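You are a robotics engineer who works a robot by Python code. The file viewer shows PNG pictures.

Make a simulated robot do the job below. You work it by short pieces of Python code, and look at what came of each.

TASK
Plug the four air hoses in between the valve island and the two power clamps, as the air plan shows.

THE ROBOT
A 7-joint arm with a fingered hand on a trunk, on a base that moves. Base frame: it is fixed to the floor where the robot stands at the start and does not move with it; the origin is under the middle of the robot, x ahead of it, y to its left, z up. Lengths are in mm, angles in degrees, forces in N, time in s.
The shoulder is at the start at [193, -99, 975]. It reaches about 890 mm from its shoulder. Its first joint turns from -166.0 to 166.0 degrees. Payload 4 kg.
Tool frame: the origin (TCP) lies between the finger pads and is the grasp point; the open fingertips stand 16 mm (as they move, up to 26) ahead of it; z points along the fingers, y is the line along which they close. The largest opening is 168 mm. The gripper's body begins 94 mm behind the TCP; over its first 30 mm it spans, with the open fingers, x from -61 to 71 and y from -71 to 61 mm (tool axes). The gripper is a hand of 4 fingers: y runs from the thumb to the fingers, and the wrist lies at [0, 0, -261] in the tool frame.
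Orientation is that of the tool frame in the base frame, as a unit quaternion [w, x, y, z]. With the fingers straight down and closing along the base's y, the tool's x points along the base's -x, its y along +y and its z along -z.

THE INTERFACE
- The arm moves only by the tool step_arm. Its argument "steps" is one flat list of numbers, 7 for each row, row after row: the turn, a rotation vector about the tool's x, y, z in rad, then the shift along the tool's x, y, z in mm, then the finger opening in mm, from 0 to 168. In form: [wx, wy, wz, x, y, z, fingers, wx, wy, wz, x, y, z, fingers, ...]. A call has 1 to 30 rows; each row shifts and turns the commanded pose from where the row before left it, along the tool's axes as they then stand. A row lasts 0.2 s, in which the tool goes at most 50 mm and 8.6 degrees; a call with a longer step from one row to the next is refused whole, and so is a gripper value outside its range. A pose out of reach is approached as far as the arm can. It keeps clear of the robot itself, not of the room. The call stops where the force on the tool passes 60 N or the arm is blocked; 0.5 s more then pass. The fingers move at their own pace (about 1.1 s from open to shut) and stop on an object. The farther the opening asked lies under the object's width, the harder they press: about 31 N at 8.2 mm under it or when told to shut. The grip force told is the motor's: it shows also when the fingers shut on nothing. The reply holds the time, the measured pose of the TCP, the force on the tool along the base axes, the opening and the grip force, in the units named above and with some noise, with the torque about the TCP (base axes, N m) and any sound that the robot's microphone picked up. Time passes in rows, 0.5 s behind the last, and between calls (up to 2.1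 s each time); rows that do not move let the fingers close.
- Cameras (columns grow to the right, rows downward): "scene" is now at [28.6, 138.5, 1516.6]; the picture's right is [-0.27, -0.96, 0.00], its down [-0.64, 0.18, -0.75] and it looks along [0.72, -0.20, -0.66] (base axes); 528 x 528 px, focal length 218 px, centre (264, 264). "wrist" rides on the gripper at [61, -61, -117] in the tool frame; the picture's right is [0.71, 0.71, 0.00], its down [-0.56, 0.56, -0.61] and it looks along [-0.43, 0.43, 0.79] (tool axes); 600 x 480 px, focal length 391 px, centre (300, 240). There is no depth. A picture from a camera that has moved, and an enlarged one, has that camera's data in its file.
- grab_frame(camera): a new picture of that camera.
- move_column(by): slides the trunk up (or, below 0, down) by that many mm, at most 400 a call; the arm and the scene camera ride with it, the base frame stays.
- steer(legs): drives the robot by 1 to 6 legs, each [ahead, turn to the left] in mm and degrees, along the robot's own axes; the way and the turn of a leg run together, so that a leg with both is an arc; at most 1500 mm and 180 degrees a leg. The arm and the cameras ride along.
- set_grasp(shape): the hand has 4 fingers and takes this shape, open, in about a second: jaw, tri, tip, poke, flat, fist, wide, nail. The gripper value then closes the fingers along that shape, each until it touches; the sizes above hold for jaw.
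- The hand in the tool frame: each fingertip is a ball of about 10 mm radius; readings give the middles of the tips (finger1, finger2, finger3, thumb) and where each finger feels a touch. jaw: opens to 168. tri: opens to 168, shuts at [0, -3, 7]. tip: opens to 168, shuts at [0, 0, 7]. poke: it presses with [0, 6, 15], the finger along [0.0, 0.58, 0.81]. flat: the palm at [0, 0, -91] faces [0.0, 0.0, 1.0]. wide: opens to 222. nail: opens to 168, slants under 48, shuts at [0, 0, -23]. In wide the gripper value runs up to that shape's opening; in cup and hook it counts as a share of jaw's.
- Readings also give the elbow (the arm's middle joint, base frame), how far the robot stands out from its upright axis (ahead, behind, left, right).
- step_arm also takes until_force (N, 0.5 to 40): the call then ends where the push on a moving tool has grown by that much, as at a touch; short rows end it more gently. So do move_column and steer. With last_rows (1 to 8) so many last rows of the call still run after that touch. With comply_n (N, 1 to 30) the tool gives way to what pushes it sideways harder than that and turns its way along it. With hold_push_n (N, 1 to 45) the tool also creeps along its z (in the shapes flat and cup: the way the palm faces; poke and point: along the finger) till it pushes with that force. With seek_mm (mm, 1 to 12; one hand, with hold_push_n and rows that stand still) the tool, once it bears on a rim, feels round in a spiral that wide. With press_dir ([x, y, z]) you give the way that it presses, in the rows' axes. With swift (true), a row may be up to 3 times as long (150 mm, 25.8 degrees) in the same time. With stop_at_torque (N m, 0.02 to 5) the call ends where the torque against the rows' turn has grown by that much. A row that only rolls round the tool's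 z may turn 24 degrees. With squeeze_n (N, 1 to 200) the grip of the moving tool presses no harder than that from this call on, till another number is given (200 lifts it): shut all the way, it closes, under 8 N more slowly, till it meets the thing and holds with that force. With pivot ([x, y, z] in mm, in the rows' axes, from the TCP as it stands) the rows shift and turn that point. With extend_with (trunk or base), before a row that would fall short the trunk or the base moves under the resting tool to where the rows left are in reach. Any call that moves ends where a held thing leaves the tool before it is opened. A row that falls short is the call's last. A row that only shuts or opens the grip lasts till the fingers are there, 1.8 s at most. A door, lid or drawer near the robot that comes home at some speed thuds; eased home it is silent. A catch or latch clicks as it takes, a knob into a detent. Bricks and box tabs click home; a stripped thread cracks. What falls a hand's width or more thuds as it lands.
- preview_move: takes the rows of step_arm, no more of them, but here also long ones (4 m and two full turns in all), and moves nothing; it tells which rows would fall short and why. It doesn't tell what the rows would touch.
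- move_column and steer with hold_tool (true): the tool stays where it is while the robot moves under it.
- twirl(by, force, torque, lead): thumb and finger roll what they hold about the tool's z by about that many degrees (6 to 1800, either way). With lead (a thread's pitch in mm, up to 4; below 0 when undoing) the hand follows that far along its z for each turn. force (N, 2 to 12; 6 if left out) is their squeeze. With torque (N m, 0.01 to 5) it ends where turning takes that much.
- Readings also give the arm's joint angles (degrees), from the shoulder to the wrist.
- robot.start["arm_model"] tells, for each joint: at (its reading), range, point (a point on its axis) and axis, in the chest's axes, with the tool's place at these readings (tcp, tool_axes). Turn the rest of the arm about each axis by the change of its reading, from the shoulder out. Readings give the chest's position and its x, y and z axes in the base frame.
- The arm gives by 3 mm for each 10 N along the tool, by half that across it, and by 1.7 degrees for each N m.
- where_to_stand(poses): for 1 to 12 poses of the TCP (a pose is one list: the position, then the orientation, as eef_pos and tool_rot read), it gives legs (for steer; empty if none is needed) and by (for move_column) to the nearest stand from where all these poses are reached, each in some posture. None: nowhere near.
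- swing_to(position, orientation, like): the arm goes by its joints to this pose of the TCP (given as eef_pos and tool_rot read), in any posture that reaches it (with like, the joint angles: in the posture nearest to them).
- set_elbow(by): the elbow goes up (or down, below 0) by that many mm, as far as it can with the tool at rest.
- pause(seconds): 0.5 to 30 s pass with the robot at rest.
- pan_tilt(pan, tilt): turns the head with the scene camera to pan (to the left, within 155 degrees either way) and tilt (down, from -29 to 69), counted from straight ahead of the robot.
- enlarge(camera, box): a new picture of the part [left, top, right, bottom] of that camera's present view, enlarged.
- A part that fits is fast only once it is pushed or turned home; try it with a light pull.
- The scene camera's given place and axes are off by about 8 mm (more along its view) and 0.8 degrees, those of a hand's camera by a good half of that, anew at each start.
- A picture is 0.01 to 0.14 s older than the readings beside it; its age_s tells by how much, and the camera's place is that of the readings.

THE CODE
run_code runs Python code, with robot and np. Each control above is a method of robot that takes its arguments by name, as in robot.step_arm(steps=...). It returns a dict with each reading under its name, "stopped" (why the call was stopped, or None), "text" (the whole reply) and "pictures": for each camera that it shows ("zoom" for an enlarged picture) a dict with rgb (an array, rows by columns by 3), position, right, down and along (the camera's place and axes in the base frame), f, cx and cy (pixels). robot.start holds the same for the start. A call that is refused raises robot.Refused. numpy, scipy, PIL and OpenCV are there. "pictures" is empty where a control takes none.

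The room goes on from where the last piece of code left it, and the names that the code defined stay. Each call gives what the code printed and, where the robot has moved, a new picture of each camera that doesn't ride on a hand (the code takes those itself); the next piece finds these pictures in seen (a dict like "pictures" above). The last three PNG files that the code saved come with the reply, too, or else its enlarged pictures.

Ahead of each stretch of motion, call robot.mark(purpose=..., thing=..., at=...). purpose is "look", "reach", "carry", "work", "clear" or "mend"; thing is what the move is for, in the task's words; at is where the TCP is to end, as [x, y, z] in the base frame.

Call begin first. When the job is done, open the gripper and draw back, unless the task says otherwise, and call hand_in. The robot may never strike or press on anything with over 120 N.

Request:
begin()

```text
The code runs in /workdir/runs/start0.
t: 0.0
eef_pos: [405.5, -140.1, 1136.0]
tool_rot: [0.0, 0.0, 1.0, 0.0]
ft_force: [0.2, 0.0, -0.6]
ft_torque: [-0.03, 0.01, 0.0]
width: 167.9
grasp_force: 0.1
shape: jaw
fingertips: [[92.7, -0.1, 7.6], [0.2, 93.7, 6.6], [-92.7, 0.5, 7.5], [0.0, -93.4, 6.5]]
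joint angles: [36.8, -26.0, -20.7, 101.0, 0.0, 99.7, -100.8]
elbow: [135.4, -86.8, 1312.3]
trunk travel left (down, up): [-538.0, 52.0]
robot x, y, heading: [0.5, -1.1, -0.2]
stands out: [511.0, 255.0, 267.0, 267.0]
chest position: [0.5, 0.6, 1054.6]
chest axes: [[1.0, 0.0, 0.0], [0.0, 1.0, 0.0], [0.0, 0.0, 1.0]]
head pan, tilt: [-15.5, 41.3]
at 0 s; pictures: scene
```

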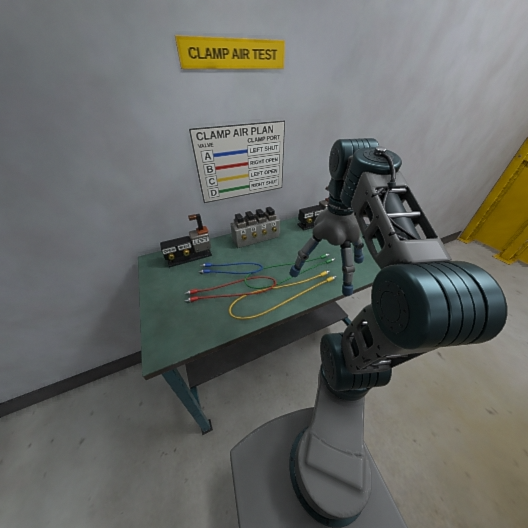

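```python
print(robot.start.keys())
for k,v in robot.start.items():
    if k not in('pictures','text'): print(k,v)
p=robot.start['pictures']['scene']
print({k:v for k,v in p.items() if k!='rgb'})
r=robot.enlarge(camera='scene',box=[180,110,300,210])
r2=robot.enlarge(camera='scene',box=[150,190,350,330])
r3=robot.enlarge(camera='scene',box=[215,190,295,260])
```

```text
dict_keys(['stopped', 'text', 't', 'eef_pos', 'tool_rot', 'ft_force', 'ft_torque', 'width', 'grasp_force', 'shape', 'fingertips', 'joint angles', 'elbow', 'trunk travel left (down, up)', 'robot x, y, heading', 'stands out', 'chest position', 'chest axes', 'head pan, tilt', 'pictures', 'arm_model'])
stopped None
t 0.0
eef_pos [405.5, -140.1, 1136.0]
tool_rot [0.0, 0.0, 1.0, 0.0]
ft_force [0.2, 0.0, -0.6]
ft_torque [-0.03, 0.01, 0.0]
width 167.9
grasp_force 0.1
shape jaw
fingertips [[92.7, -0.1, 7.6], [0.2, 93.7, 6.6], [-92.7, 0.5, 7.5], [0.0, -93.4, 6.5]]
joint angles [36.8, -26.0, -20.7, 101.0, 0.0, 99.7, -100.8]
elbow [135.4, -86.8, 1312.3]
trunk travel left (down, up) [-538.0, 52.0]
robot x, y, heading [0.5, -1.1, -0.2]
stands out [511.0, 255.0, 267.0, 267.0]
chest position [0.5, 0.6, 1054.6]
chest axes [[1.0, 0.0, 0.0], [0.0, 1.0, 0.0], [0.0, 0.0, 1.0]]
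head pan, tilt [-15.5, 41.3]
arm_model {'at': [36.82, -26.0, -20.72, 100.98, -0.03, 99.74, -100.8], 'range': [[-164.0, 164.0], [-135.0, 135.0], [-84.0, 118.0], [2.0, 147.0], [-84.0, 84.0], [-115.0, 115.0], [-172.0, 172.0]], 'point': [[60.0, 0.0, -159.7], [192.9, -99.5, -79.7], [192.9, -99.5, 0.1], [134.8, -88.4, 258.1], [333.6, -126.4, 329.3], [406.1, -140.2, 342.0], [406.1, -140.2, 272.0]], 'axis': [[0.0, 0.0, -1.0], [0.0, 0.0, -1.0], [0.1877, 0.9822, 0.0], [0.1877, 0.9822, 0.0], [0.1661, -0.0318, -0.9856], [0.1873, 0.9823, -0.0001], [0.0, -0.0001, -1.0]], 'slides': [False, False, False, False, False, False, False], 'tcp': [406.1, -140.2, 81.2], 'tool_axes': [[-1.0, -0.0001, 0.0], [-0.0001, 1.0, -0.0001], [0.0, -0.0001, -1.0]]}
{'position': array([  28.6,  138.5, 1516.6]), 'right': array([-0.267 , -0.9637,  0.    ]), 'down': array([-0.6356,  0.1761, -0.7516]), 'along': array([ 0.7244, -0.2007, -0.6596]), 'f': 218.2, 'cx': 264.0, 'cy': 264.0, 'age_s': 0.133}
at 0 s; pictures: 002_zoom.png, 003_zoom.png, 004_zoom.png
```

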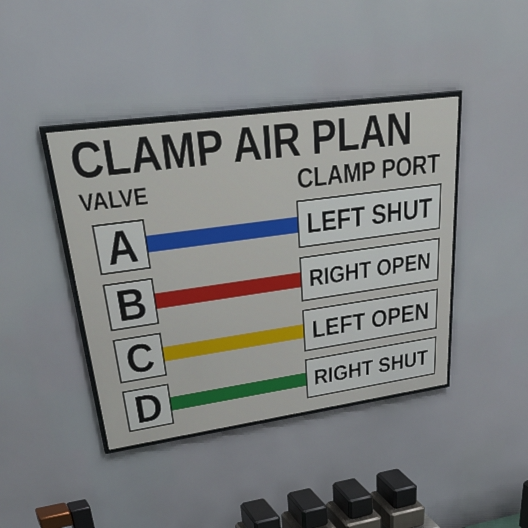

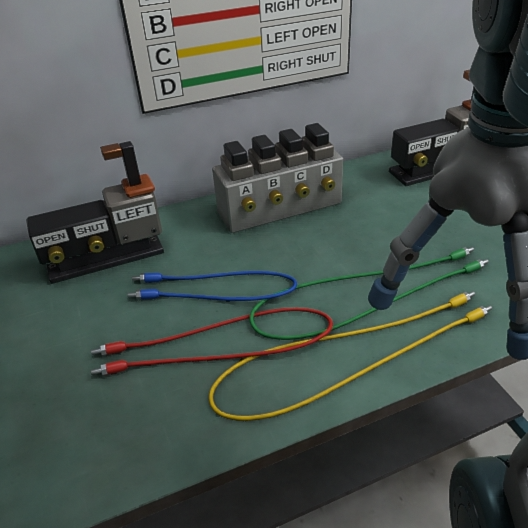

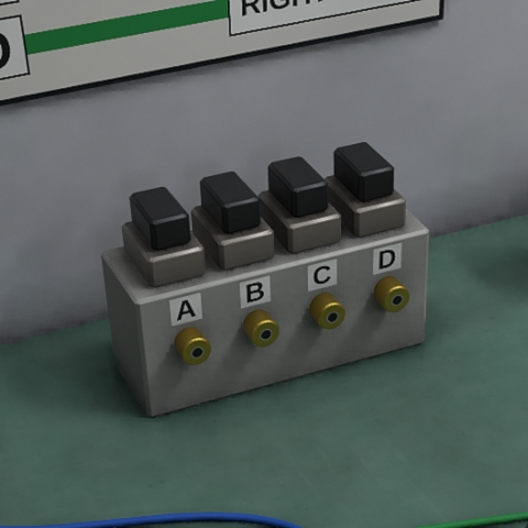

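```python
Z={}
for n,b in dict(lp=[175,255,225,310],lc=[155,205,220,270],rp=[305,245,345,285]).items():
    Z[n]=robot.enlarge(camera='scene',box=b)['pictures']['zoom']
    print({k:v for k,v in Z[n].items() if k!='rgb'},Z[n]['rgb'].shape)
```

```text
{'position': array([  28.6,  138.5, 1516.6]), 'right': array([-0.267 , -0.9637,  0.    ]), 'down': array([-0.6356,  0.1761, -0.7516]), 'along': array([ 0.7244, -0.2007, -0.6596]), 'f': 2094.9, 'cx': 878.4, 'cy': 86.4, 'age_s': 0.133} (528, 528, 3)
{'position': array([  28.6,  138.5, 1516.6]), 'right': array([-0.267 , -0.9637,  0.    ]), 'down': array([-0.6356,  0.1761, -0.7516]), 'along': array([ 0.7244, -0.2007, -0.6596]), 'f': 1772.6, 'cx': 885.4, 'cy': 479.3, 'age_s': 0.133} (528, 528, 3)
{'position': array([  28.6,  138.5, 1516.6]), 'right': array([-0.267 , -0.9637,  0.    ]), 'down': array([-0.6356,  0.1761, -0.7516]), 'along': array([ 0.7244, -0.2007, -0.6596]), 'f': 2880.5, 'cx': -541.2, 'cy': 250.8, 'age_s': 0.133} (528, 528, 3)
at 0 s; pictures: 005_zoom.png, 006_zoom.png, 007_zoom.png
```

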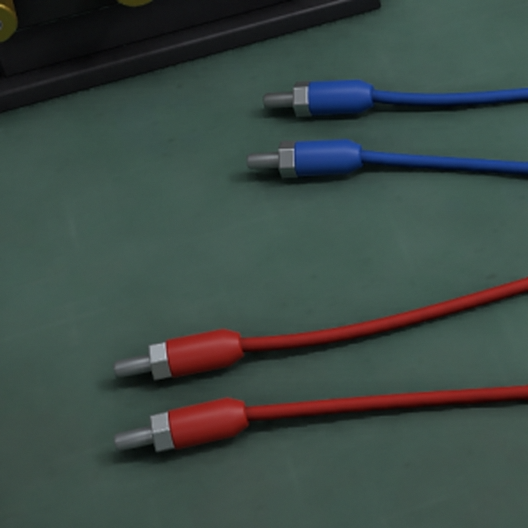

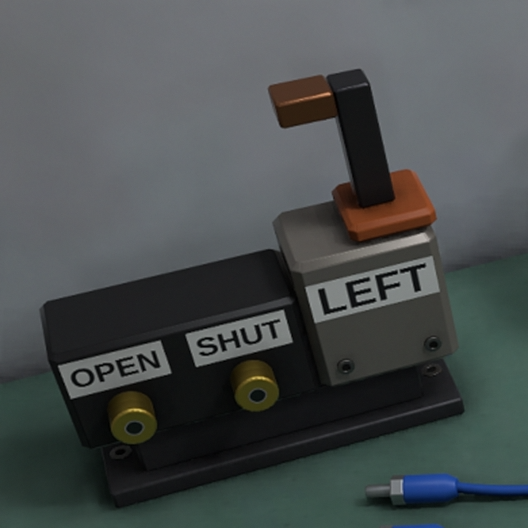

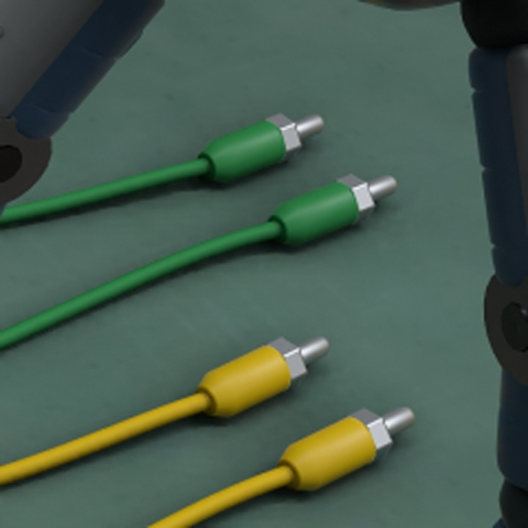

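```python
from PIL import Image
import cv2
def save(p,name,scale=1):
    im=Image.fromarray(np.asarray(p['rgb']).astype(np.uint8))
    if scale!=1: im=im.resize((int(im.width*scale),int(im.height*scale)),Image.LANCZOS)
    im.save(name)
def meta(p): return {k:v for k,v in p.items() if k!='rgb'}
W0=robot.grab_frame(camera='wrist')['pictures']['wrist']
print(meta(W0))
save(W0,'w0.png',1.5)
S0=robot.start['pictures']['scene']
save(S0,'s0.png',2)
```

```text
{'position': array([ 345.2, -201.8, 1252.7]), 'right': array([-0.7074,  0.7069, -0.0013]), 'down': array([0.5575, 0.559 , 0.6138]), 'along': array([ 0.4346,  0.4334, -0.7895]), 'f': 390.9, 'cx': 300.0, 'cy': 240.0, 'age_s': 0.117}
at 0 s; pictures: w0.png, s0.png
```

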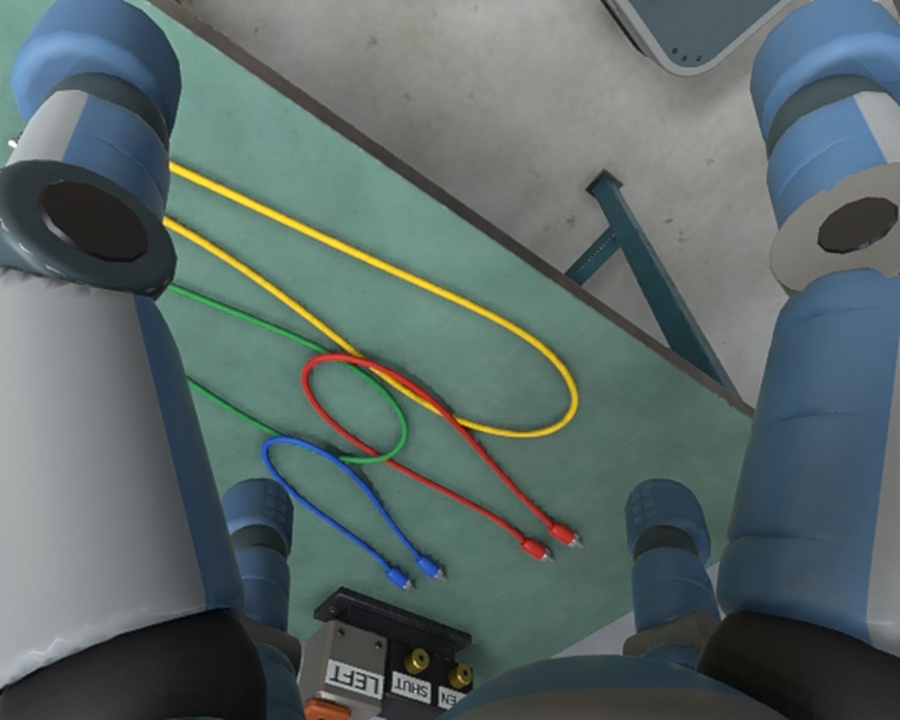

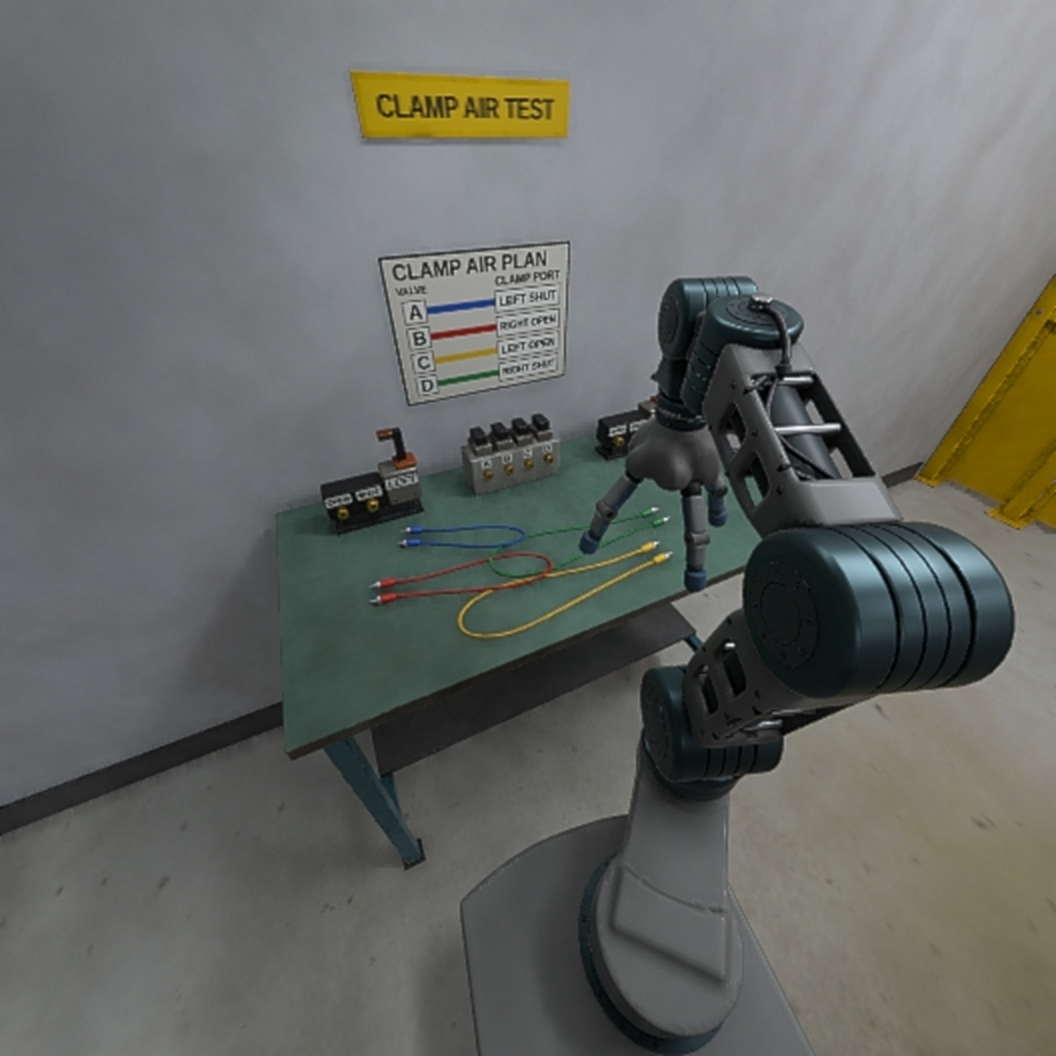

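```python
for n,b in dict(wlp=[240,330,400,410],wlc=[190,380,340,480],wx=[160,210,330,330]).items():
    Z[n]=robot.enlarge(camera='wrist',box=b)['pictures']['zoom']
    print(meta(Z[n]),Z[n]['rgb'].shape)
```

```text
{'position': array([ 345.2, -201.8, 1252.7]), 'right': array([-0.7074,  0.7069, -0.0013]), 'down': array([0.5575, 0.559 , 0.6138]), 'along': array([ 0.4346,  0.4334, -0.7895]), 'f': 1466.0, 'cx': 225.0, 'cy': -247.5, 'age_s': 0.117} (480, 600, 3)
{'position': array([ 345.2, -201.8, 1252.7]), 'right': array([-0.7074,  0.7069, -0.0013]), 'down': array([0.5575, 0.559 , 0.6138]), 'along': array([ 0.4346,  0.4334, -0.7895]), 'f': 1563.7, 'cx': 440.0, 'cy': -480.0, 'age_s': 0.117} (480, 600, 3)
{'position': array([ 345.2, -201.8, 1252.7]), 'right': array([-0.7074,  0.7069, -0.0013]), 'down': array([0.5575, 0.559 , 0.6138]), 'along': array([ 0.4346,  0.4334, -0.7895]), 'f': 1379.7, 'cx': 494.1, 'cy': 134.1, 'age_s': 0.117} (480, 600, 3)
at 0 s; pictures: 009_zoom.png, 010_zoom.png, 011_zoom.png
```

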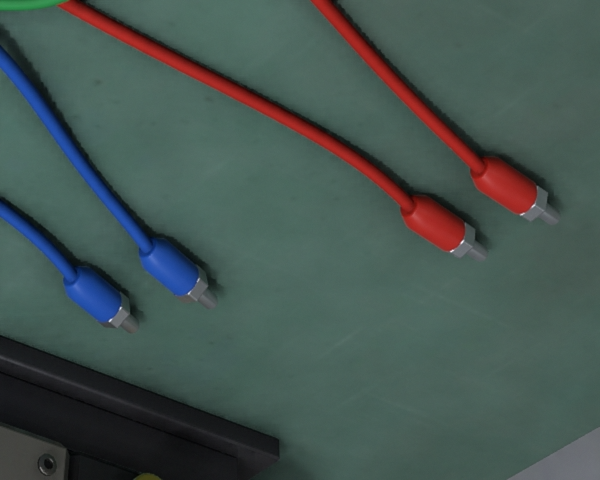

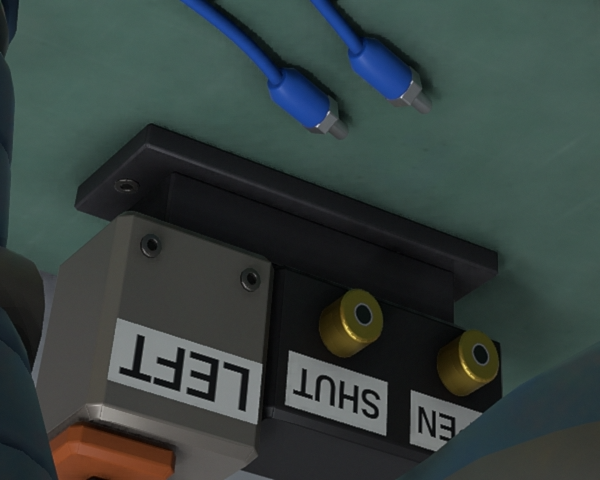

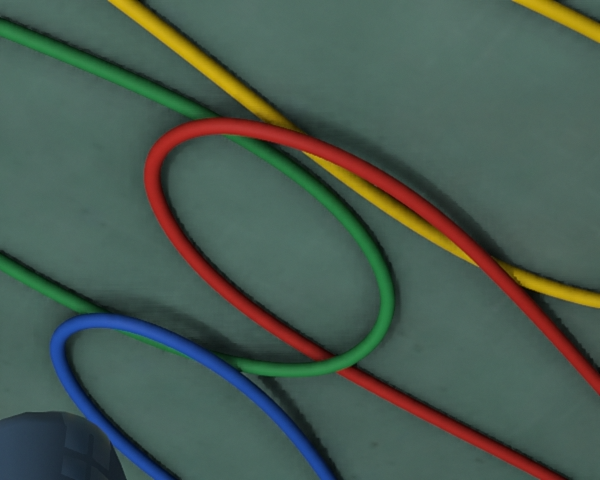

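```python
def ray(p,u,v):
    d=np.array(p['along'])+np.array(p['right'])*(u-p['cx'])/p['f']+np.array(p['down'])*(v-p['cy'])/p['f']
    return np.array(p['position'],float),d/np.linalg.norm(d)
def tri(*obs):
    A=np.zeros((3,3));b=np.zeros(3);R=[]
    for p,u,v in obs:
        o,d=ray(p,u,v);M=np.eye(3)-np.outer(d,d);A+=M;b+=M@o;R.append((o,M))
    x=np.linalg.solve(A,b)
    return x,[round(float(np.linalg.norm(M@(x-o))),1) for o,M in R]
def onz(p,u,v,z):
    o,d=ray(p,u,v);return o+d*(z-o[2])/d[2]
def proj(p,X):
    d=np.array(X,float)-p['position'];z=d@p['along']
    return np.array([p['cx']+p['f']*(d@p['right'])/z,p['cy']+p['f']*(d@p['down'])/z])
np.set_printoptions(precision=1,suppress=True)
pts={'b1tip':((264,101),(131,327)),'b1back':((373,96),(72,275)),'b2tip':((248,162),(211,302)),'b2back':((362,156),(147,247)),
'r1tip':((116,369),(481,256)),'r1back':((243,345),(408,204)),'r2tip':((116,441),(554,219)),'r2back':((248,412),(479,168))}
for k,(a,b) in pts.items(): print(k,*tri((Z['lp'],*a),(Z['wlp'],*b)))
for k,(a,b) in {'Lshut':((257,395),(363,314)),'Lopen':((134,428),(481,354)),'scr1':((346,366),(251,279)),'scr2':((433,344),(150,245)),'basecorner':((465,413),(151,124))}.items(): print(k,*tri((Z['lc'],*a),(Z['wlc'],*b)))
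```

```text
b1tip [824.9 220.5 864.7] [8.7, 8.7]
b1back [810.8 170.4 867. ] [7.8, 7.8]
b2tip [780.6 229.7 867.1] [8.3, 8.3]
b2back [770.5 179.3 866.9] [8.0, 8.0]
r1tip [668.7 288.8 866.9] [8.6, 8.6]
r1back [668.3 237.9 866. ] [8.0, 8.0]
r2tip [628.6 288.9 867.6] [8.2, 8.2]
r2back [629.1 237.6 867.8] [7.9, 7.9]
Lshut [855.1 265.9 919.4] [8.1, 8.1]
Lopen [844.8 329.8 919. ] [8.5, 8.5]
scr1 [876.2 218.6 913.6] [7.8, 7.8]
scr2 [884.5 169.7 913.4] [7.9, 7.9]
basecorner [883.7 160.1 861.7] [8.3, 8.3]
at 0 s; pictures: none, as the robot has not moved
```

```python
for n,b in dict(vi=[215,190,295,260],rc=[285,180,345,240],all=[150,190,350,330]).items():
    Z[n]=robot.enlarge(camera='scene',box=b)['pictures']['zoom']
zb=858
for k,(u,v) in dict(FL=(287,753),BL=(276,513),Fr=(745,565),Bm=(590,435)).items(): print(k,onz(S0,u/2,v/2,zb))
print('leg foot',onz(S0,412/2,856/2,0), 'wall foot',onz(S0,0,834/2,0),onz(S0,280/2,728/2,0),onz(S0,918/2,480/2,0))
print('base front',onz(S0,462/2,905/2,250),onz(S0,540/2,842/2,250))
for k,(u,v) in dict(fl=(151,416),fr=(425,343),bl=(113,362)).items(): print('vi',k,onz(Z['vi'],u,v,zb))
for k,(u,v) in dict(A=(198,352),B=(266,334),C=(333,316),D=(398,299)).items(): print('vi',k,onz(Z['vi'],u,v,919))
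for k,(u,v) in dict(g1t=(322,123),g1b=(203,166),g2t=(396,183),g2b=(273,230),y1t=(328,345),y1b=(203,402),y2t=(414,414),y2b=(284,474)).items(): print(k,onz(Z['rp'],u,v,867))
```

```text
FL [370.9 404.1 858. ]
BL [964.3 501.9 858. ]
Fr [ 518.2 -467.   858. ]
Bm [1112.5 -356.2  858. ]
leg foot [422.  371.1   0. ] wall foot [ 797.7 1530.     0. ] [912.  784.5   0. ] [ 1489.4 -2704.      0. ]
base front [237.3 232.5 250. ] [302.7  32.5 250. ]
vi fl [903.2  31.5 858. ]
vi fr [ 940.4 -199.2  858. ]
vi bl [981.2  47.8 858. ]
vi A [889.   -5.4 919. ]
vi B [898.5 -58.5 919. ]
vi C [ 908.4 -112.7  919. ]
vi D [ 917.8 -166.9  919. ]
g1t [ 726.3 -377.3  867. ]
g1b [ 715.6 -325.   867. ]
g2t [ 688.9 -386.1  867. ]
g2b [ 677.6 -332.6  867. ]
y1t [ 620.2 -322.7  867. ]
y1b [ 606.6 -270.8  867. ]
y2t [ 583.5 -333.6  867. ]
y2b [ 570.4 -280.6  867. ]
at 0 s; pictures: 012_zoom.png, 013_zoom.png, 014_zoom.png
```

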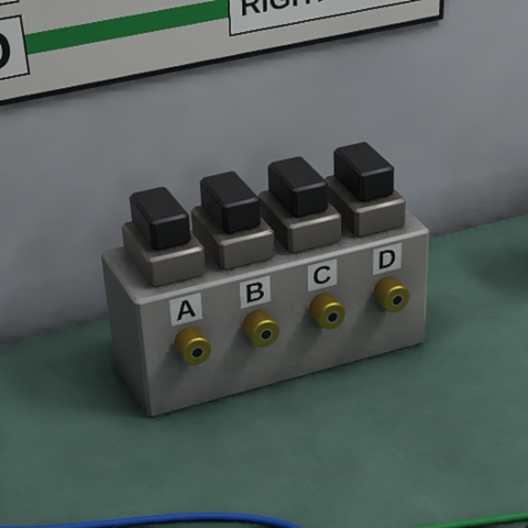

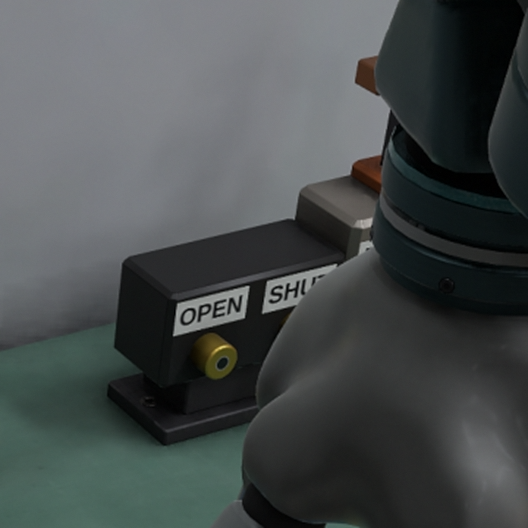

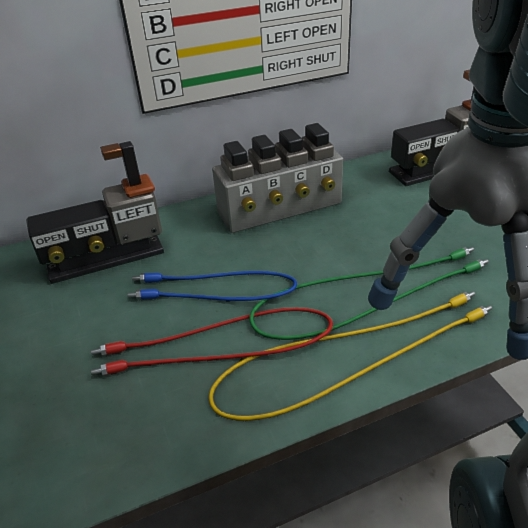

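```python
from scipy.spatial.transform import Rotation as Rot
print('base corner',*tri((S0,464/2,903/2),(W0,688/1.5,72/1.5)))
print('leg foot',*tri((S0,404/2,868/2),(W0,603/1.5,171/1.5)))
ang=np.radians(9.6);U=np.array([np.cos(ang),np.sin(ang),0]);V=np.array([-np.sin(ang),np.cos(ang),0]);EZ=np.array([0,0,1.])
def uvz(X): return np.array([X@U,X@V,X[2]])
def xyz(u,v,z): return U*u+V*v+EZ*z
def onu(p,a,b,u):
    o,d=ray(p,a,b);return o+d*(u-o@U)/(d@U)
for u in (460,480,500,520): print(u,uvz(onu(S0,380/2,772/2,u)),uvz(onu(S0,697/2,632/2,u)))
print('Ropen',uvz(onu(Z['rc'],222,362,888)),uvz(onz(Z['rc'],222,362,919)))
def Rtool(yaw,tilt=0,roll=0):
    # plug axis a (yaw), hand vertical; tilt>0 leans hand back; roll about the plug axis
    y=np.radians(yaw);a=np.array([np.cos(y),np.sin(y),0]);l=np.array([-np.sin(y),np.cos(y),0])
    # forward = (-x+y)/sqrt2 ; left = (x+y)/sqrt2*s
    z=-EZ
    x=(-a+l)/np.sqrt(2); yv=(a+l)/np.sqrt(2)
    R=np.column_stack([x,yv,z])
    R=Rot.from_rotvec(-l*np.radians(tilt)).as_matrix()@R
    R=Rot.from_rotvec(a*np.radians(roll)).as_matrix()@R
    return R
def quat(R):
    q=Rot.from_matrix(R).as_quat();return [q[3],q[0],q[1],q[2]]
def Rq(q): return Rot.from_quat([q[1],q[2],q[3],q[0]]).as_matrix()
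print(Rtool(45),np.linalg.det(Rtool(45)))
def pose(X,R): return [float(t) for t in list(X)+quat(R)]
for name,roll in(('vert',0),('lean',25)):
    P=[pose(xyz(865,184,930),Rtool(9.6,0,roll)),pose(xyz(865,-655,930),Rtool(9.6,0,-roll)),pose(xyz(855,-235,930),Rtool(9.6)),pose([577,-305,877],Rtool(-78)),pose([815,190,877],Rtool(80))]
    print(name,robot.where_to_stand(poses=P)['text'])
    print(name,robot.where_to_stand(poses=[P[0],P[2],P[3],P[4]])['text'])
Z['under']=robot.enlarge(camera='scene',box=[140,280,370,510])['pictures']['zoom']
```

```text
base corner [234.5 222.4 231.6] [10.3, 10.3]
leg foot [ 443.4  424.4 -165. ] [3.2, 3.2]
460 [460.  252.4 617. ] [ 460.  -526.5  600.7]
480 [480.  258.3 573. ] [ 480.  -558.7  555.8]
500 [500.  264.2 529. ] [ 500.  -590.9  511. ]
520 [520.  270.1 484.9] [ 520.  -623.1  466.2]
Ropen [ 888.  -536.2  911.8] [ 878.1 -528.3  919. ]
[[-1.  0.  0.]
 [ 0.  1.  0.]
 [ 0.  0. -1.]] 0.9999999999999998
vert legs: None
by: None
vert legs: [[0.0, 18.4], [237.2, 0.0], [0.0, -3.4]]
by: 0.0
lean legs: None
by: None
lean legs: [[0.0, 18.4], [237.2, 0.0], [0.0, -3.4]]
by: 0.0
at 0 s; pictures: scene, 019_zoom.png
```

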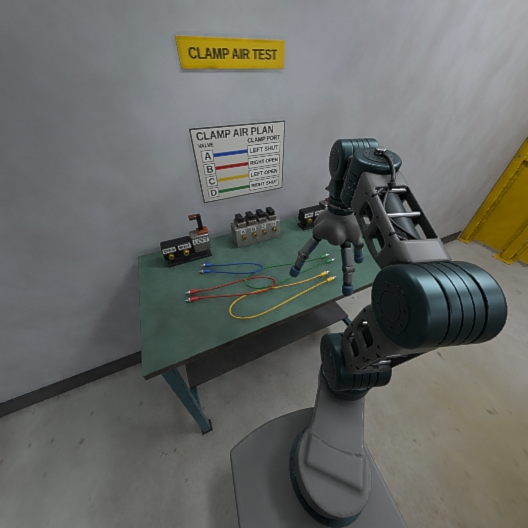

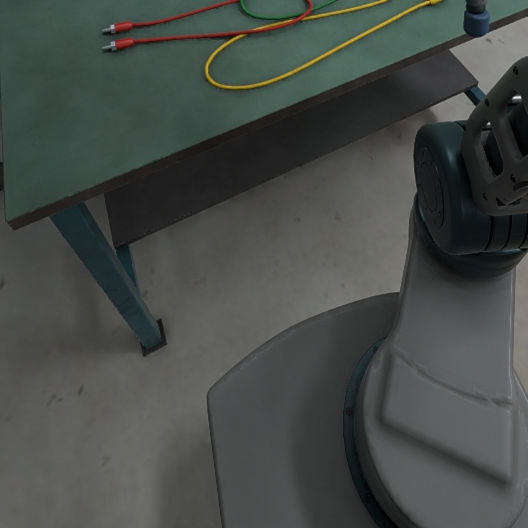

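```python
def onv(p,a,b,v):
    o,d=ray(p,a,b);return o+d*(v-o@V)/(d@V)
Zu=Z['under']
print('foot',uvz(onz(Zu,154,340,0)))
for v in (280,295,310): print('shelf corner',uvz(onv(Zu,115,247,v)))
for z in (860,895): 
    for px in [(343,420),(352,370),(383,338),(350,470),(378,525)]:
        X=onz(Zu,*px,z);print(z,X,np.hypot(X[0]-60,X[1]))
for px in [(207,393),(250,355),(320,312),(397,292),(222,525)]: print('base',onz(Zu,*px,235))
P=[pose(xyz(858,184,930),Rtool(9.6,3)),pose(xyz(858,-601,930),Rtool(9.6,3)),pose(xyz(848,-235,930),Rtool(9.6,3)),pose([577,-305,877],Rtool(-78,3)),pose([815,190,877],Rtool(80,3))]
print(robot.where_to_stand(poses=P)['text'])
for roll in (15,30):
    P[0]=pose(xyz(858,184,930),Rtool(9.6,3,roll));P[1]=pose(xyz(858,-601,930),Rtool(9.6,3,-roll))
    print(roll,Rtool(9.6,3,roll)[:,2]@V,robot.where_to_stand(poses=P)['text'])
print(Rtool(0,10)[:,2])
```

```text
foot [475.1 290.1   0. ]
shelf corner [543.4 280.  418.2]
shelf corner [593.2 295.  307. ]
shelf corner [643.  310.  195.8]
860 [ 84.2  64.1 860. ] 68.5537338860229
860 [117.8  41.7 860. ] 71.30020585191433
860 [134.3  -0.2 860. ] 74.28437766641485
860 [ 50.2  70.  860. ] 70.6381162723998
860 [ 12.   58.6 860. ] 75.76101145822676
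895 [ 81.3  68.1 895. ] 71.3364103236234
895 [113.1  46.9 895. ] 70.80275027450101
895 [128.7   7.2 895. ] 69.02633237411348
895 [ 49.1  73.6 895. ] 74.41876238769308
895 [ 12.9  62.9 895. ] 78.56891427193598
base [245.4 236.6 235. ]
base [281.3 142.3 235. ]
base [313.8 -19.7 235. ]
base [ 303.8 -196.4  235. ]
base [ 67.2 238.6 235. ]
legs: None
by: None
15 0.25846434259635337 legs: None
by: None
30 0.49931476737728686 legs: [[0.0, -18.4], [237.2, 0.0], [0.0, 33.4]]
by: 0.0
[ 0.2  0.  -1. ]
at 0 s; pictures: scene
```

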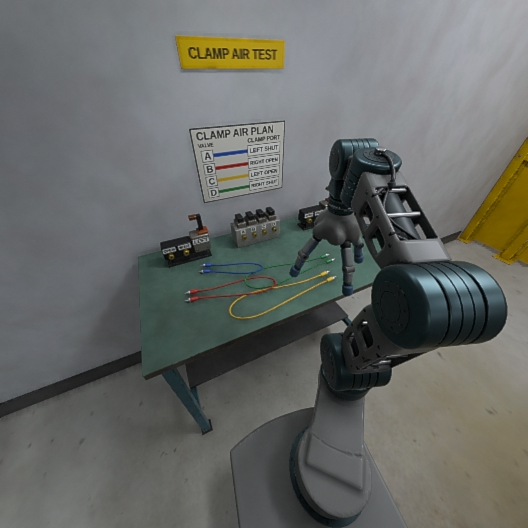

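```python
Z['wl']=robot.enlarge(camera='wrist',box=[350,90,510,290])['pictures']['zoom']
Z['rleg']=robot.enlarge(camera='scene',box=[310,285,370,345])['pictures']['zoom']
Z['lleg']=robot.enlarge(camera='scene',box=[150,350,240,440])['pictures']['zoom']
last=robot.start
def cur(): return np.array(last['eef_pos'],float),Rq(last['tool_rot'])
def row(p0,R0,p1,R1,w):
    return list(Rot.from_matrix(R0.T@R1).as_rotvec())+list(R0.T@(p1-p0))+[w]
def emu(X,R,su,sv,dz):
    Rb=Rot.from_euler('z',9.6,degrees=True).as_matrix()
    return Rb.T@(X-xyz(su,sv,dz)),Rb.T@R
p0,R0=cur()
for su in (235,255):
  for nm,X,R in [('LO',xyz(860,184,930),Rtool(9.6,3)),('RS',xyz(860,-601,930),Rtool(9.6,3)),('LO10',xyz(860,184,930),Rtool(9.6,3,10)),('RS10',xyz(860,-601,930),Rtool(9.6,3,-10)),('y2',np.array([577,-305,877]),Rtool(-78,3))]:
    X2,R2=emu(X,R,su,-208,40)
    print(su,nm,robot.preview_move(steps=[float(t) for t in row(p0,R0,X2,R2,168)])['text'])
```

```text
235 LO every row is in reach
fingertips at the last pose, as now bent (base frame): [[560.0, 458.0, 879.0], [692.0, 458.0, 886.0], [692.0, 326.0, 886.0], [560.0, 326.0, 879.0]]
235 RS every row is in reach
fingertips at the last pose, as now bent (base frame): [[560.0, -327.0, 879.0], [692.0, -327.0, 886.0], [692.0, -459.0, 886.0], [560.0, -459.0, 879.0]]
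235 LO10 every row is in reach
fingertips at the last pose, as now bent (base frame): [[560.0, 458.0, 891.0], [692.0, 457.0, 897.0], [692.0, 328.0, 875.0], [560.0, 329.0, 868.0]]
235 RS10 would fall short: row 1 (row 1: joint 4 at its end (1 is at the shoulder); short by 5.0 mm and 0.0 degrees; another posture of the arm reaches the last pose; with extend_with the robot looks for a place from which the rows are in reach)
fingertips at the last pose, as now bent (base frame): [[560.0, -330.0, 868.0], [692.0, -329.0, 875.0], [692.0, -458.0, 897.0], [560.0, -460.0, 891.0]]
235 y2 every row is in reach
fingertips at the last pose, as now bent (base frame): [[347.0, -121.0, 826.0], [352.0, -252.0, 833.0], [221.0, -258.0, 833.0], [215.0, -127.0, 826.0]]
255 LO every row is in reach
fingertips at the last pose, as now bent (base frame): [[540.0, 458.0, 879.0], [672.0, 458.0, 886.0], [672.0, 326.0, 886.0], [540.0, 326.0, 879.0]]
255 RS every row is in reach
fingertips at the last pose, as now bent (base frame): [[540.0, -327.0, 879.0], [672.0, -327.0, 886.0], [672.0, -459.0, 886.0], [540.0, -459.0, 879.0]]
255 LO10 every row is in reach
fingertips at the last pose, as now bent (base frame): [[540.0, 458.0, 891.0], [672.0, 457.0, 897.0], [672.0, 328.0, 875.0], [540.0, 329.0, 868.0]]
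255 RS10 every row is in reach
fingertips at the last pose, as now bent (base frame): [[540.0, -330.0, 868.0], [672.0, -329.0, 875.0], [672.0, -458.0, 897.0], [540.0, -460.0, 891.0]]
255 y2 every row is in reach
fingertips at the last pose, as now bent (base frame): [[327.0, -121.0, 826.0], [332.0, -252.0, 833.0], [201.0, -258.0, 833.0], [195.0, -127.0, 826.0]]
at 0 s; pictures: scene, 025_zoom.png, 026_zoom.png, 027_zoom.png
```

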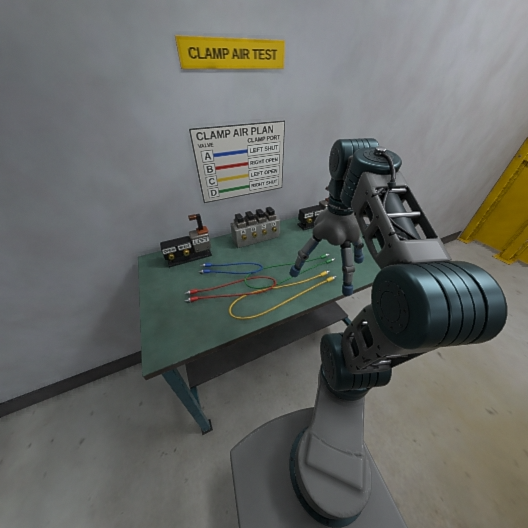

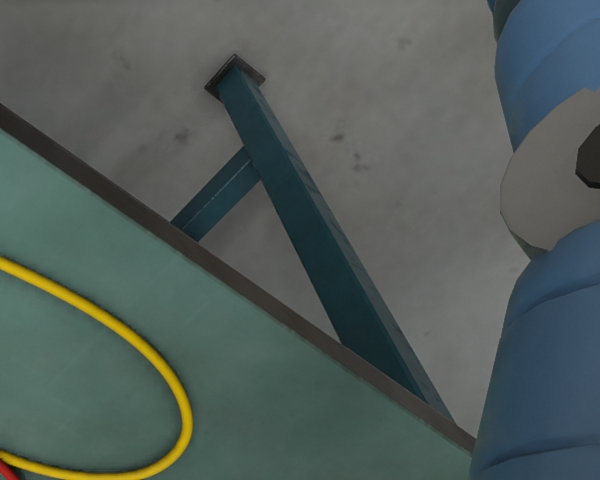

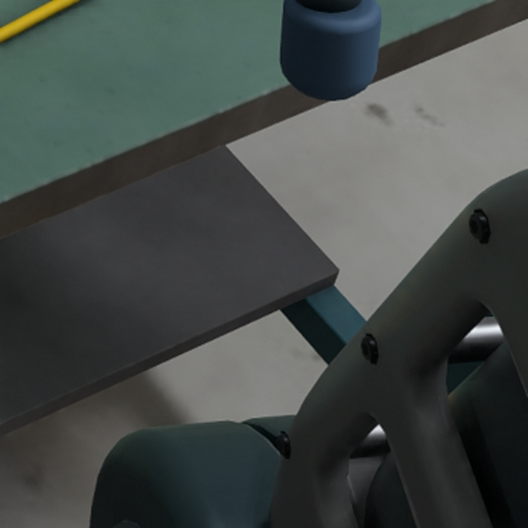

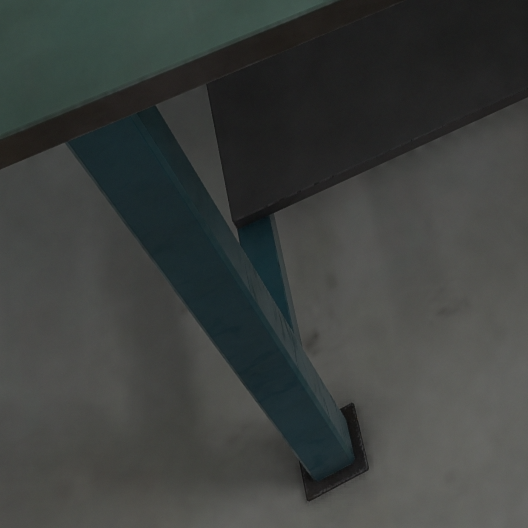

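```python
import time
t0=time.time()
def zoom_at(cam,u,v,half,base=None):
    W,H=(528,528) if cam=='scene' else (600,480)
    hw=half;hh=half*H/W
    u=min(max(u,hw),W-hw);v=min(max(v,hh),H-hh)
    return robot.enlarge(camera=cam,box=[float(u-hw),float(v-hh),float(u+hw),float(v+hh)])['pictures']['zoom']
Z['tips0']=zoom_at('scene',325,265,44)
Z['w0full']=W0
Z['s0_left']=zoom_at('scene',190,245,40)
Z['s0_vi']=zoom_at('scene',255,228,35)
Z['s0_plan']=zoom_at('scene',240,162,52)
Z['w0_f1']=zoom_at('wrist',175,345,50)
Z['w0_f2']=zoom_at('wrist',440,345,50)
print(time.time()-t0)
im=Z['tips0']['rgb'].copy()
p0,R0=cur()
for t in last['fingertips']:
    X=p0+R0@np.array(t);uv=proj(Z['tips0'],X);d=(X-Z['tips0']['position'])@Z['tips0']['along']
    cv2.circle(im,tuple(int(round(k)) for k in uv),int(10*Z['tips0']['f']/d),(255,0,0),1)
Image.fromarray(im).save('a.png')
im=W0['rgb'].copy()
for t in last['fingertips']:
    X=p0+R0@np.array(t);uv=proj(W0,X);d=(X-W0['position'])@W0['along']
    cv2.circle(im,tuple(int(round(k)) for k in uv),int(10*W0['f']/d),(255,0,0),1)
Image.fromarray(im).resize((1200,960)).save('b.png')
```

```text
6.423692226409912
at 0 s; pictures: a.png, b.png
```

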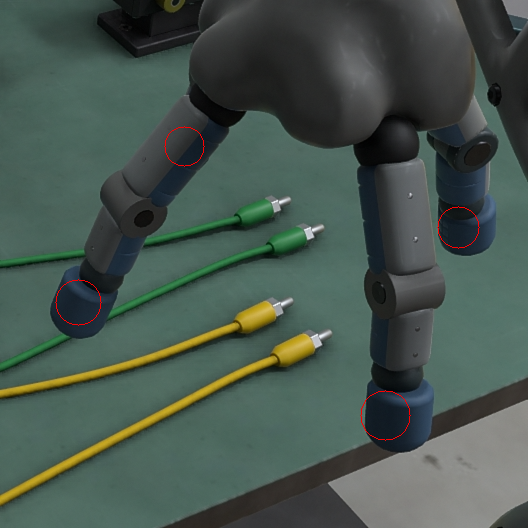

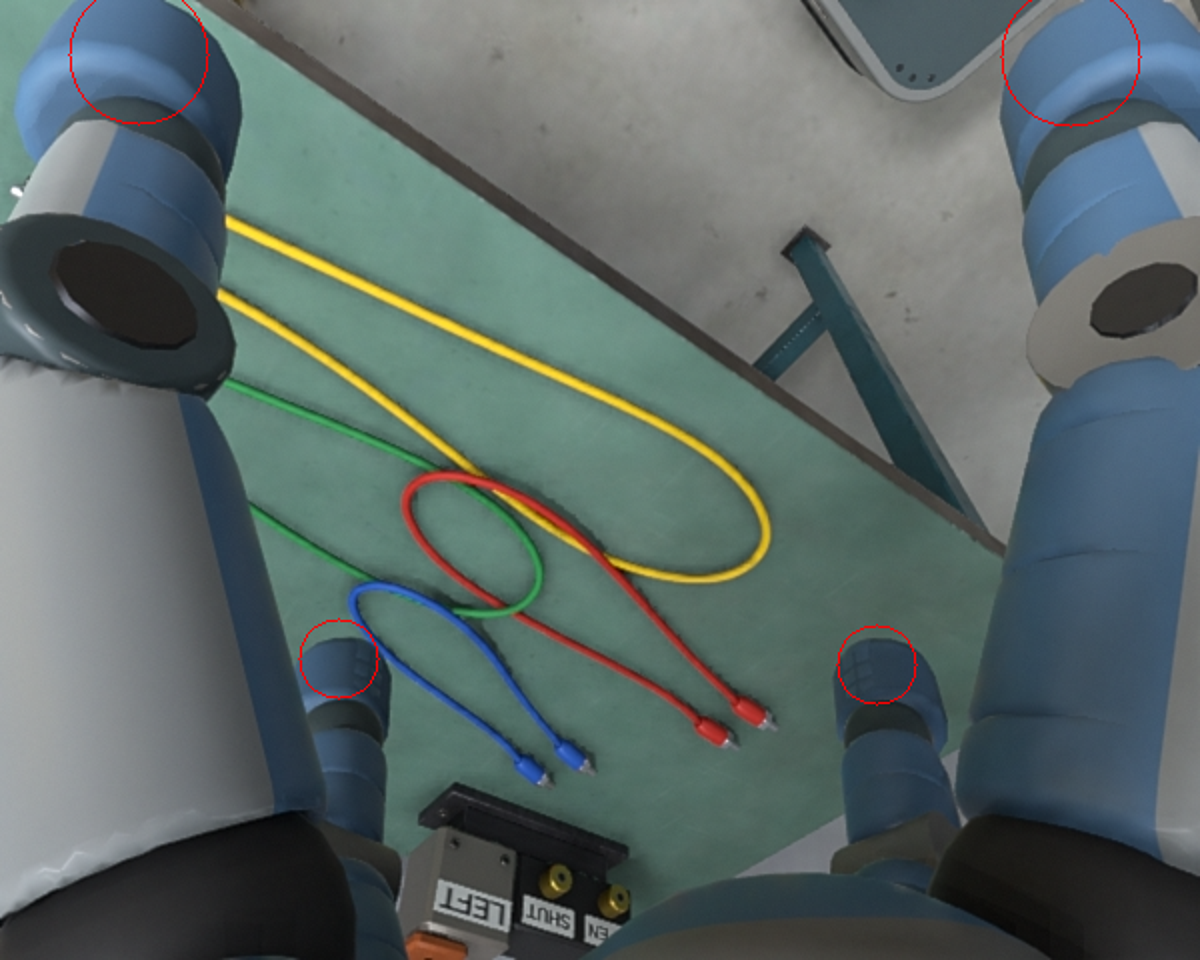

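```python
tgt=xyz(260,-212,0)
ch=np.degrees(np.arctan2(tgt[1],tgt[0]));L=np.hypot(tgt[0],tgt[1])
arc=2*(9.6-ch);h0=9.6-arc
La=L*np.radians(arc)/(2*np.sin(np.radians(arc/2)))
print(ch,L,h0,arc,La)
Rb=Rot.from_euler('z',9.6,degrees=True).as_matrix()
robot.mark(purpose='reach',thing='red air hose',at=[float(t) for t in tgt+Rb@np.array([405.5,-140.1,1181])])
last=robot.move_column(by=45);print(last['text'])
last=robot.steer(legs=[[0,float(h0)],[float(La),float(arc)]]);print(last['text'])
W1=robot.grab_frame(camera='wrist')['pictures']['wrist'];save(W1,'w1.png',1.5)
```

```text
-29.59327309446843 335.4757815401881 -68.78654618893687 78.38654618893686 363.14108508429774
t: 1.1
eef_pos: [405.6, -141.2, 1180.0]
tool_rot: [0.0, 0.0, 1.0, 0.0]
ft_force: [0.2, -0.5, 0.4]
ft_torque: [0.0, 0.03, 0.01]
width: 167.9
grasp_force: 0.1
shape: jaw
fingertips: [[92.7, -0.1, 7.6], [0.2, 93.7, 6.6], [-92.7, 0.5, 7.5], [0.0, -93.4, 6.5]]
joint angles: [36.7, -25.9, -20.7, 100.7, 0.0, 99.9, -100.8]
elbow: [134.6, -87.1, 1357.9]
trunk travel left (down, up): [-583.0, 7.0]
robot x, y, heading: [0.5, -1.1, -0.2]
stands out: [511.0, 255.0, 267.0, 267.0]
chest position: [-0.9, -0.0, 1097.7]
chest axes: [[1.0, 0.0, -0.0002], [0.0, 1.0, 0.0], [0.0002, 0.0, 1.0]]
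head pan, tilt: [-15.5, 41.3]
t: 11.9
eef_pos: [711.4, -252.9, 1182.0]
tool_rot: [0.0, -0.068, 0.998, 0.001]
ft_force: [0.7, 0.8, 0.8]
ft_torque: [-0.02, 0.03, 0.0]
width: 167.9
grasp_force: 0.1
shape: jaw
fingertips: [[92.7, -0.1, 7.6], [0.2, 93.7, 6.6], [-92.7, 0.5, 7.5], [0.0, -93.4, 6.5]]
joint angles: [36.7, -25.9, -20.6, 100.6, 0.0, 100.0, -100.8]
elbow: [434.0, -236.1, 1358.4]
trunk travel left (down, up): [-582.0, 8.0]
robot x, y, heading: [290.6, -169.2, 8.0]
stands out: [511.0, 255.0, 267.0, 267.0]
chest position: [292.4, -169.4, 1098.6]
chest axes: [[0.9908, 0.1351, 0.0], [-0.1351, 0.9908, 0.0], [0.0, 0.0, 1.0]]
head pan, tilt: [-15.5, 41.3]
stops so far: 1
stopped in leg 2: the robot was blocked (the scanner: something stands in the base's way); the commanded pose is now the measured one
at 12 s; pictures: scene, w1.png
```

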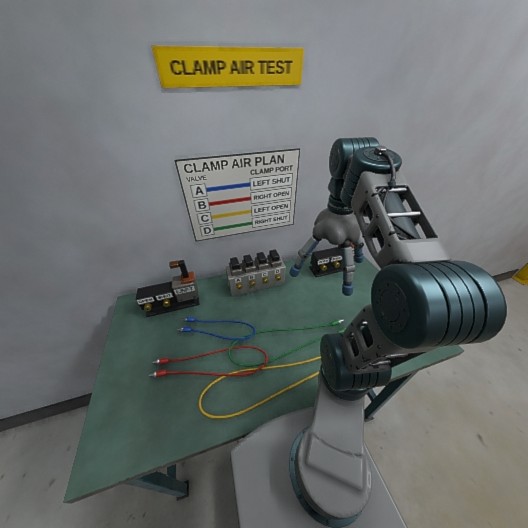

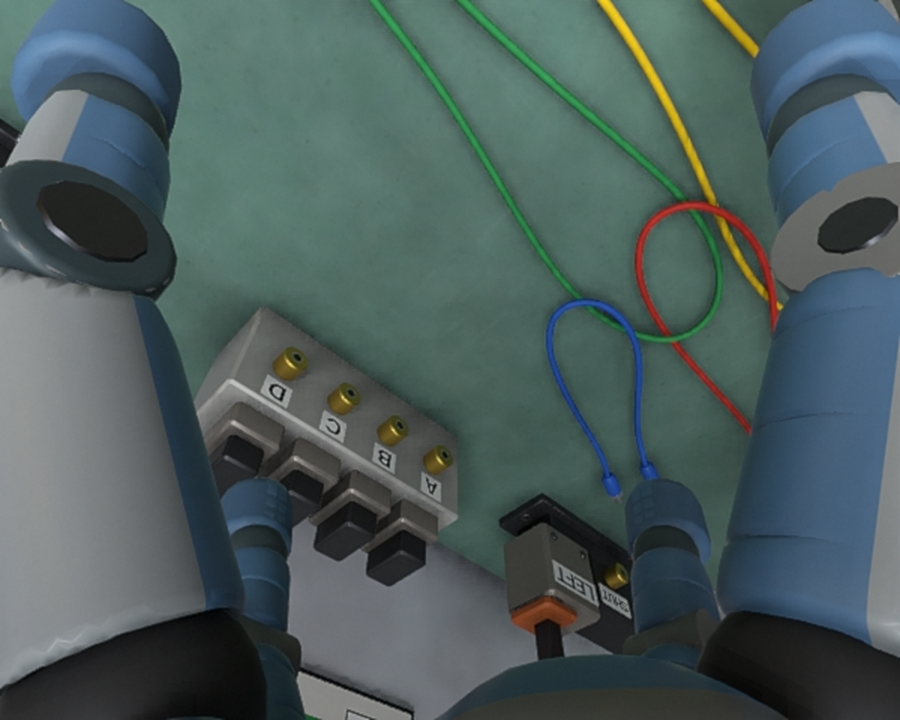

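```python
S1=seen['scene']
st1=dict(last)
Z['s1_l']=zoom_at('scene',168,295,36)
Z['s1_v']=zoom_at('scene',257,275,36)
Z['s1_r']=zoom_at('scene',335,258,36)
Z['s1_pl']=zoom_at('scene',175,345,40)
Z['s1_plan']=zoom_at('scene',238,195,66)
Z['s1_tips']=zoom_at('scene',325,265,44)
Z['w1_v']=zoom_at('wrist',235,280,80)
Z['w1_l']=zoom_at('wrist',385,360,65)
def mont(ps,name,cols=2):
    ims=[np.asarray(p['rgb'] if isinstance(p,dict) else p).astype(np.uint8) for p in ps]
    H=max(i.shape[0] for i in ims);W=max(i.shape[1] for i in ims)
    rows=(len(ims)+cols-1)//cols
    M=np.zeros((rows*H,cols*W,3),np.uint8)
    for k,i in enumerate(ims): M[(k//cols)*H:(k//cols)*H+i.shape[0],(k%cols)*W:(k%cols)*W+i.shape[1]]=i
    Image.fromarray(M).save(name)
mont([Z['s1_l'],Z['s1_v'],Z['s1_r'],Z['s1_pl']],'a.png')
mont([Z['w1_v'],Z['w1_l']],'b.png')
mont([Z['s0_left'],Z['s0_vi'],Z['s0_plan'],Z['s1_plan']],'c.png')
```

```text
at 12 s; pictures: a.png, b.png, c.png
```

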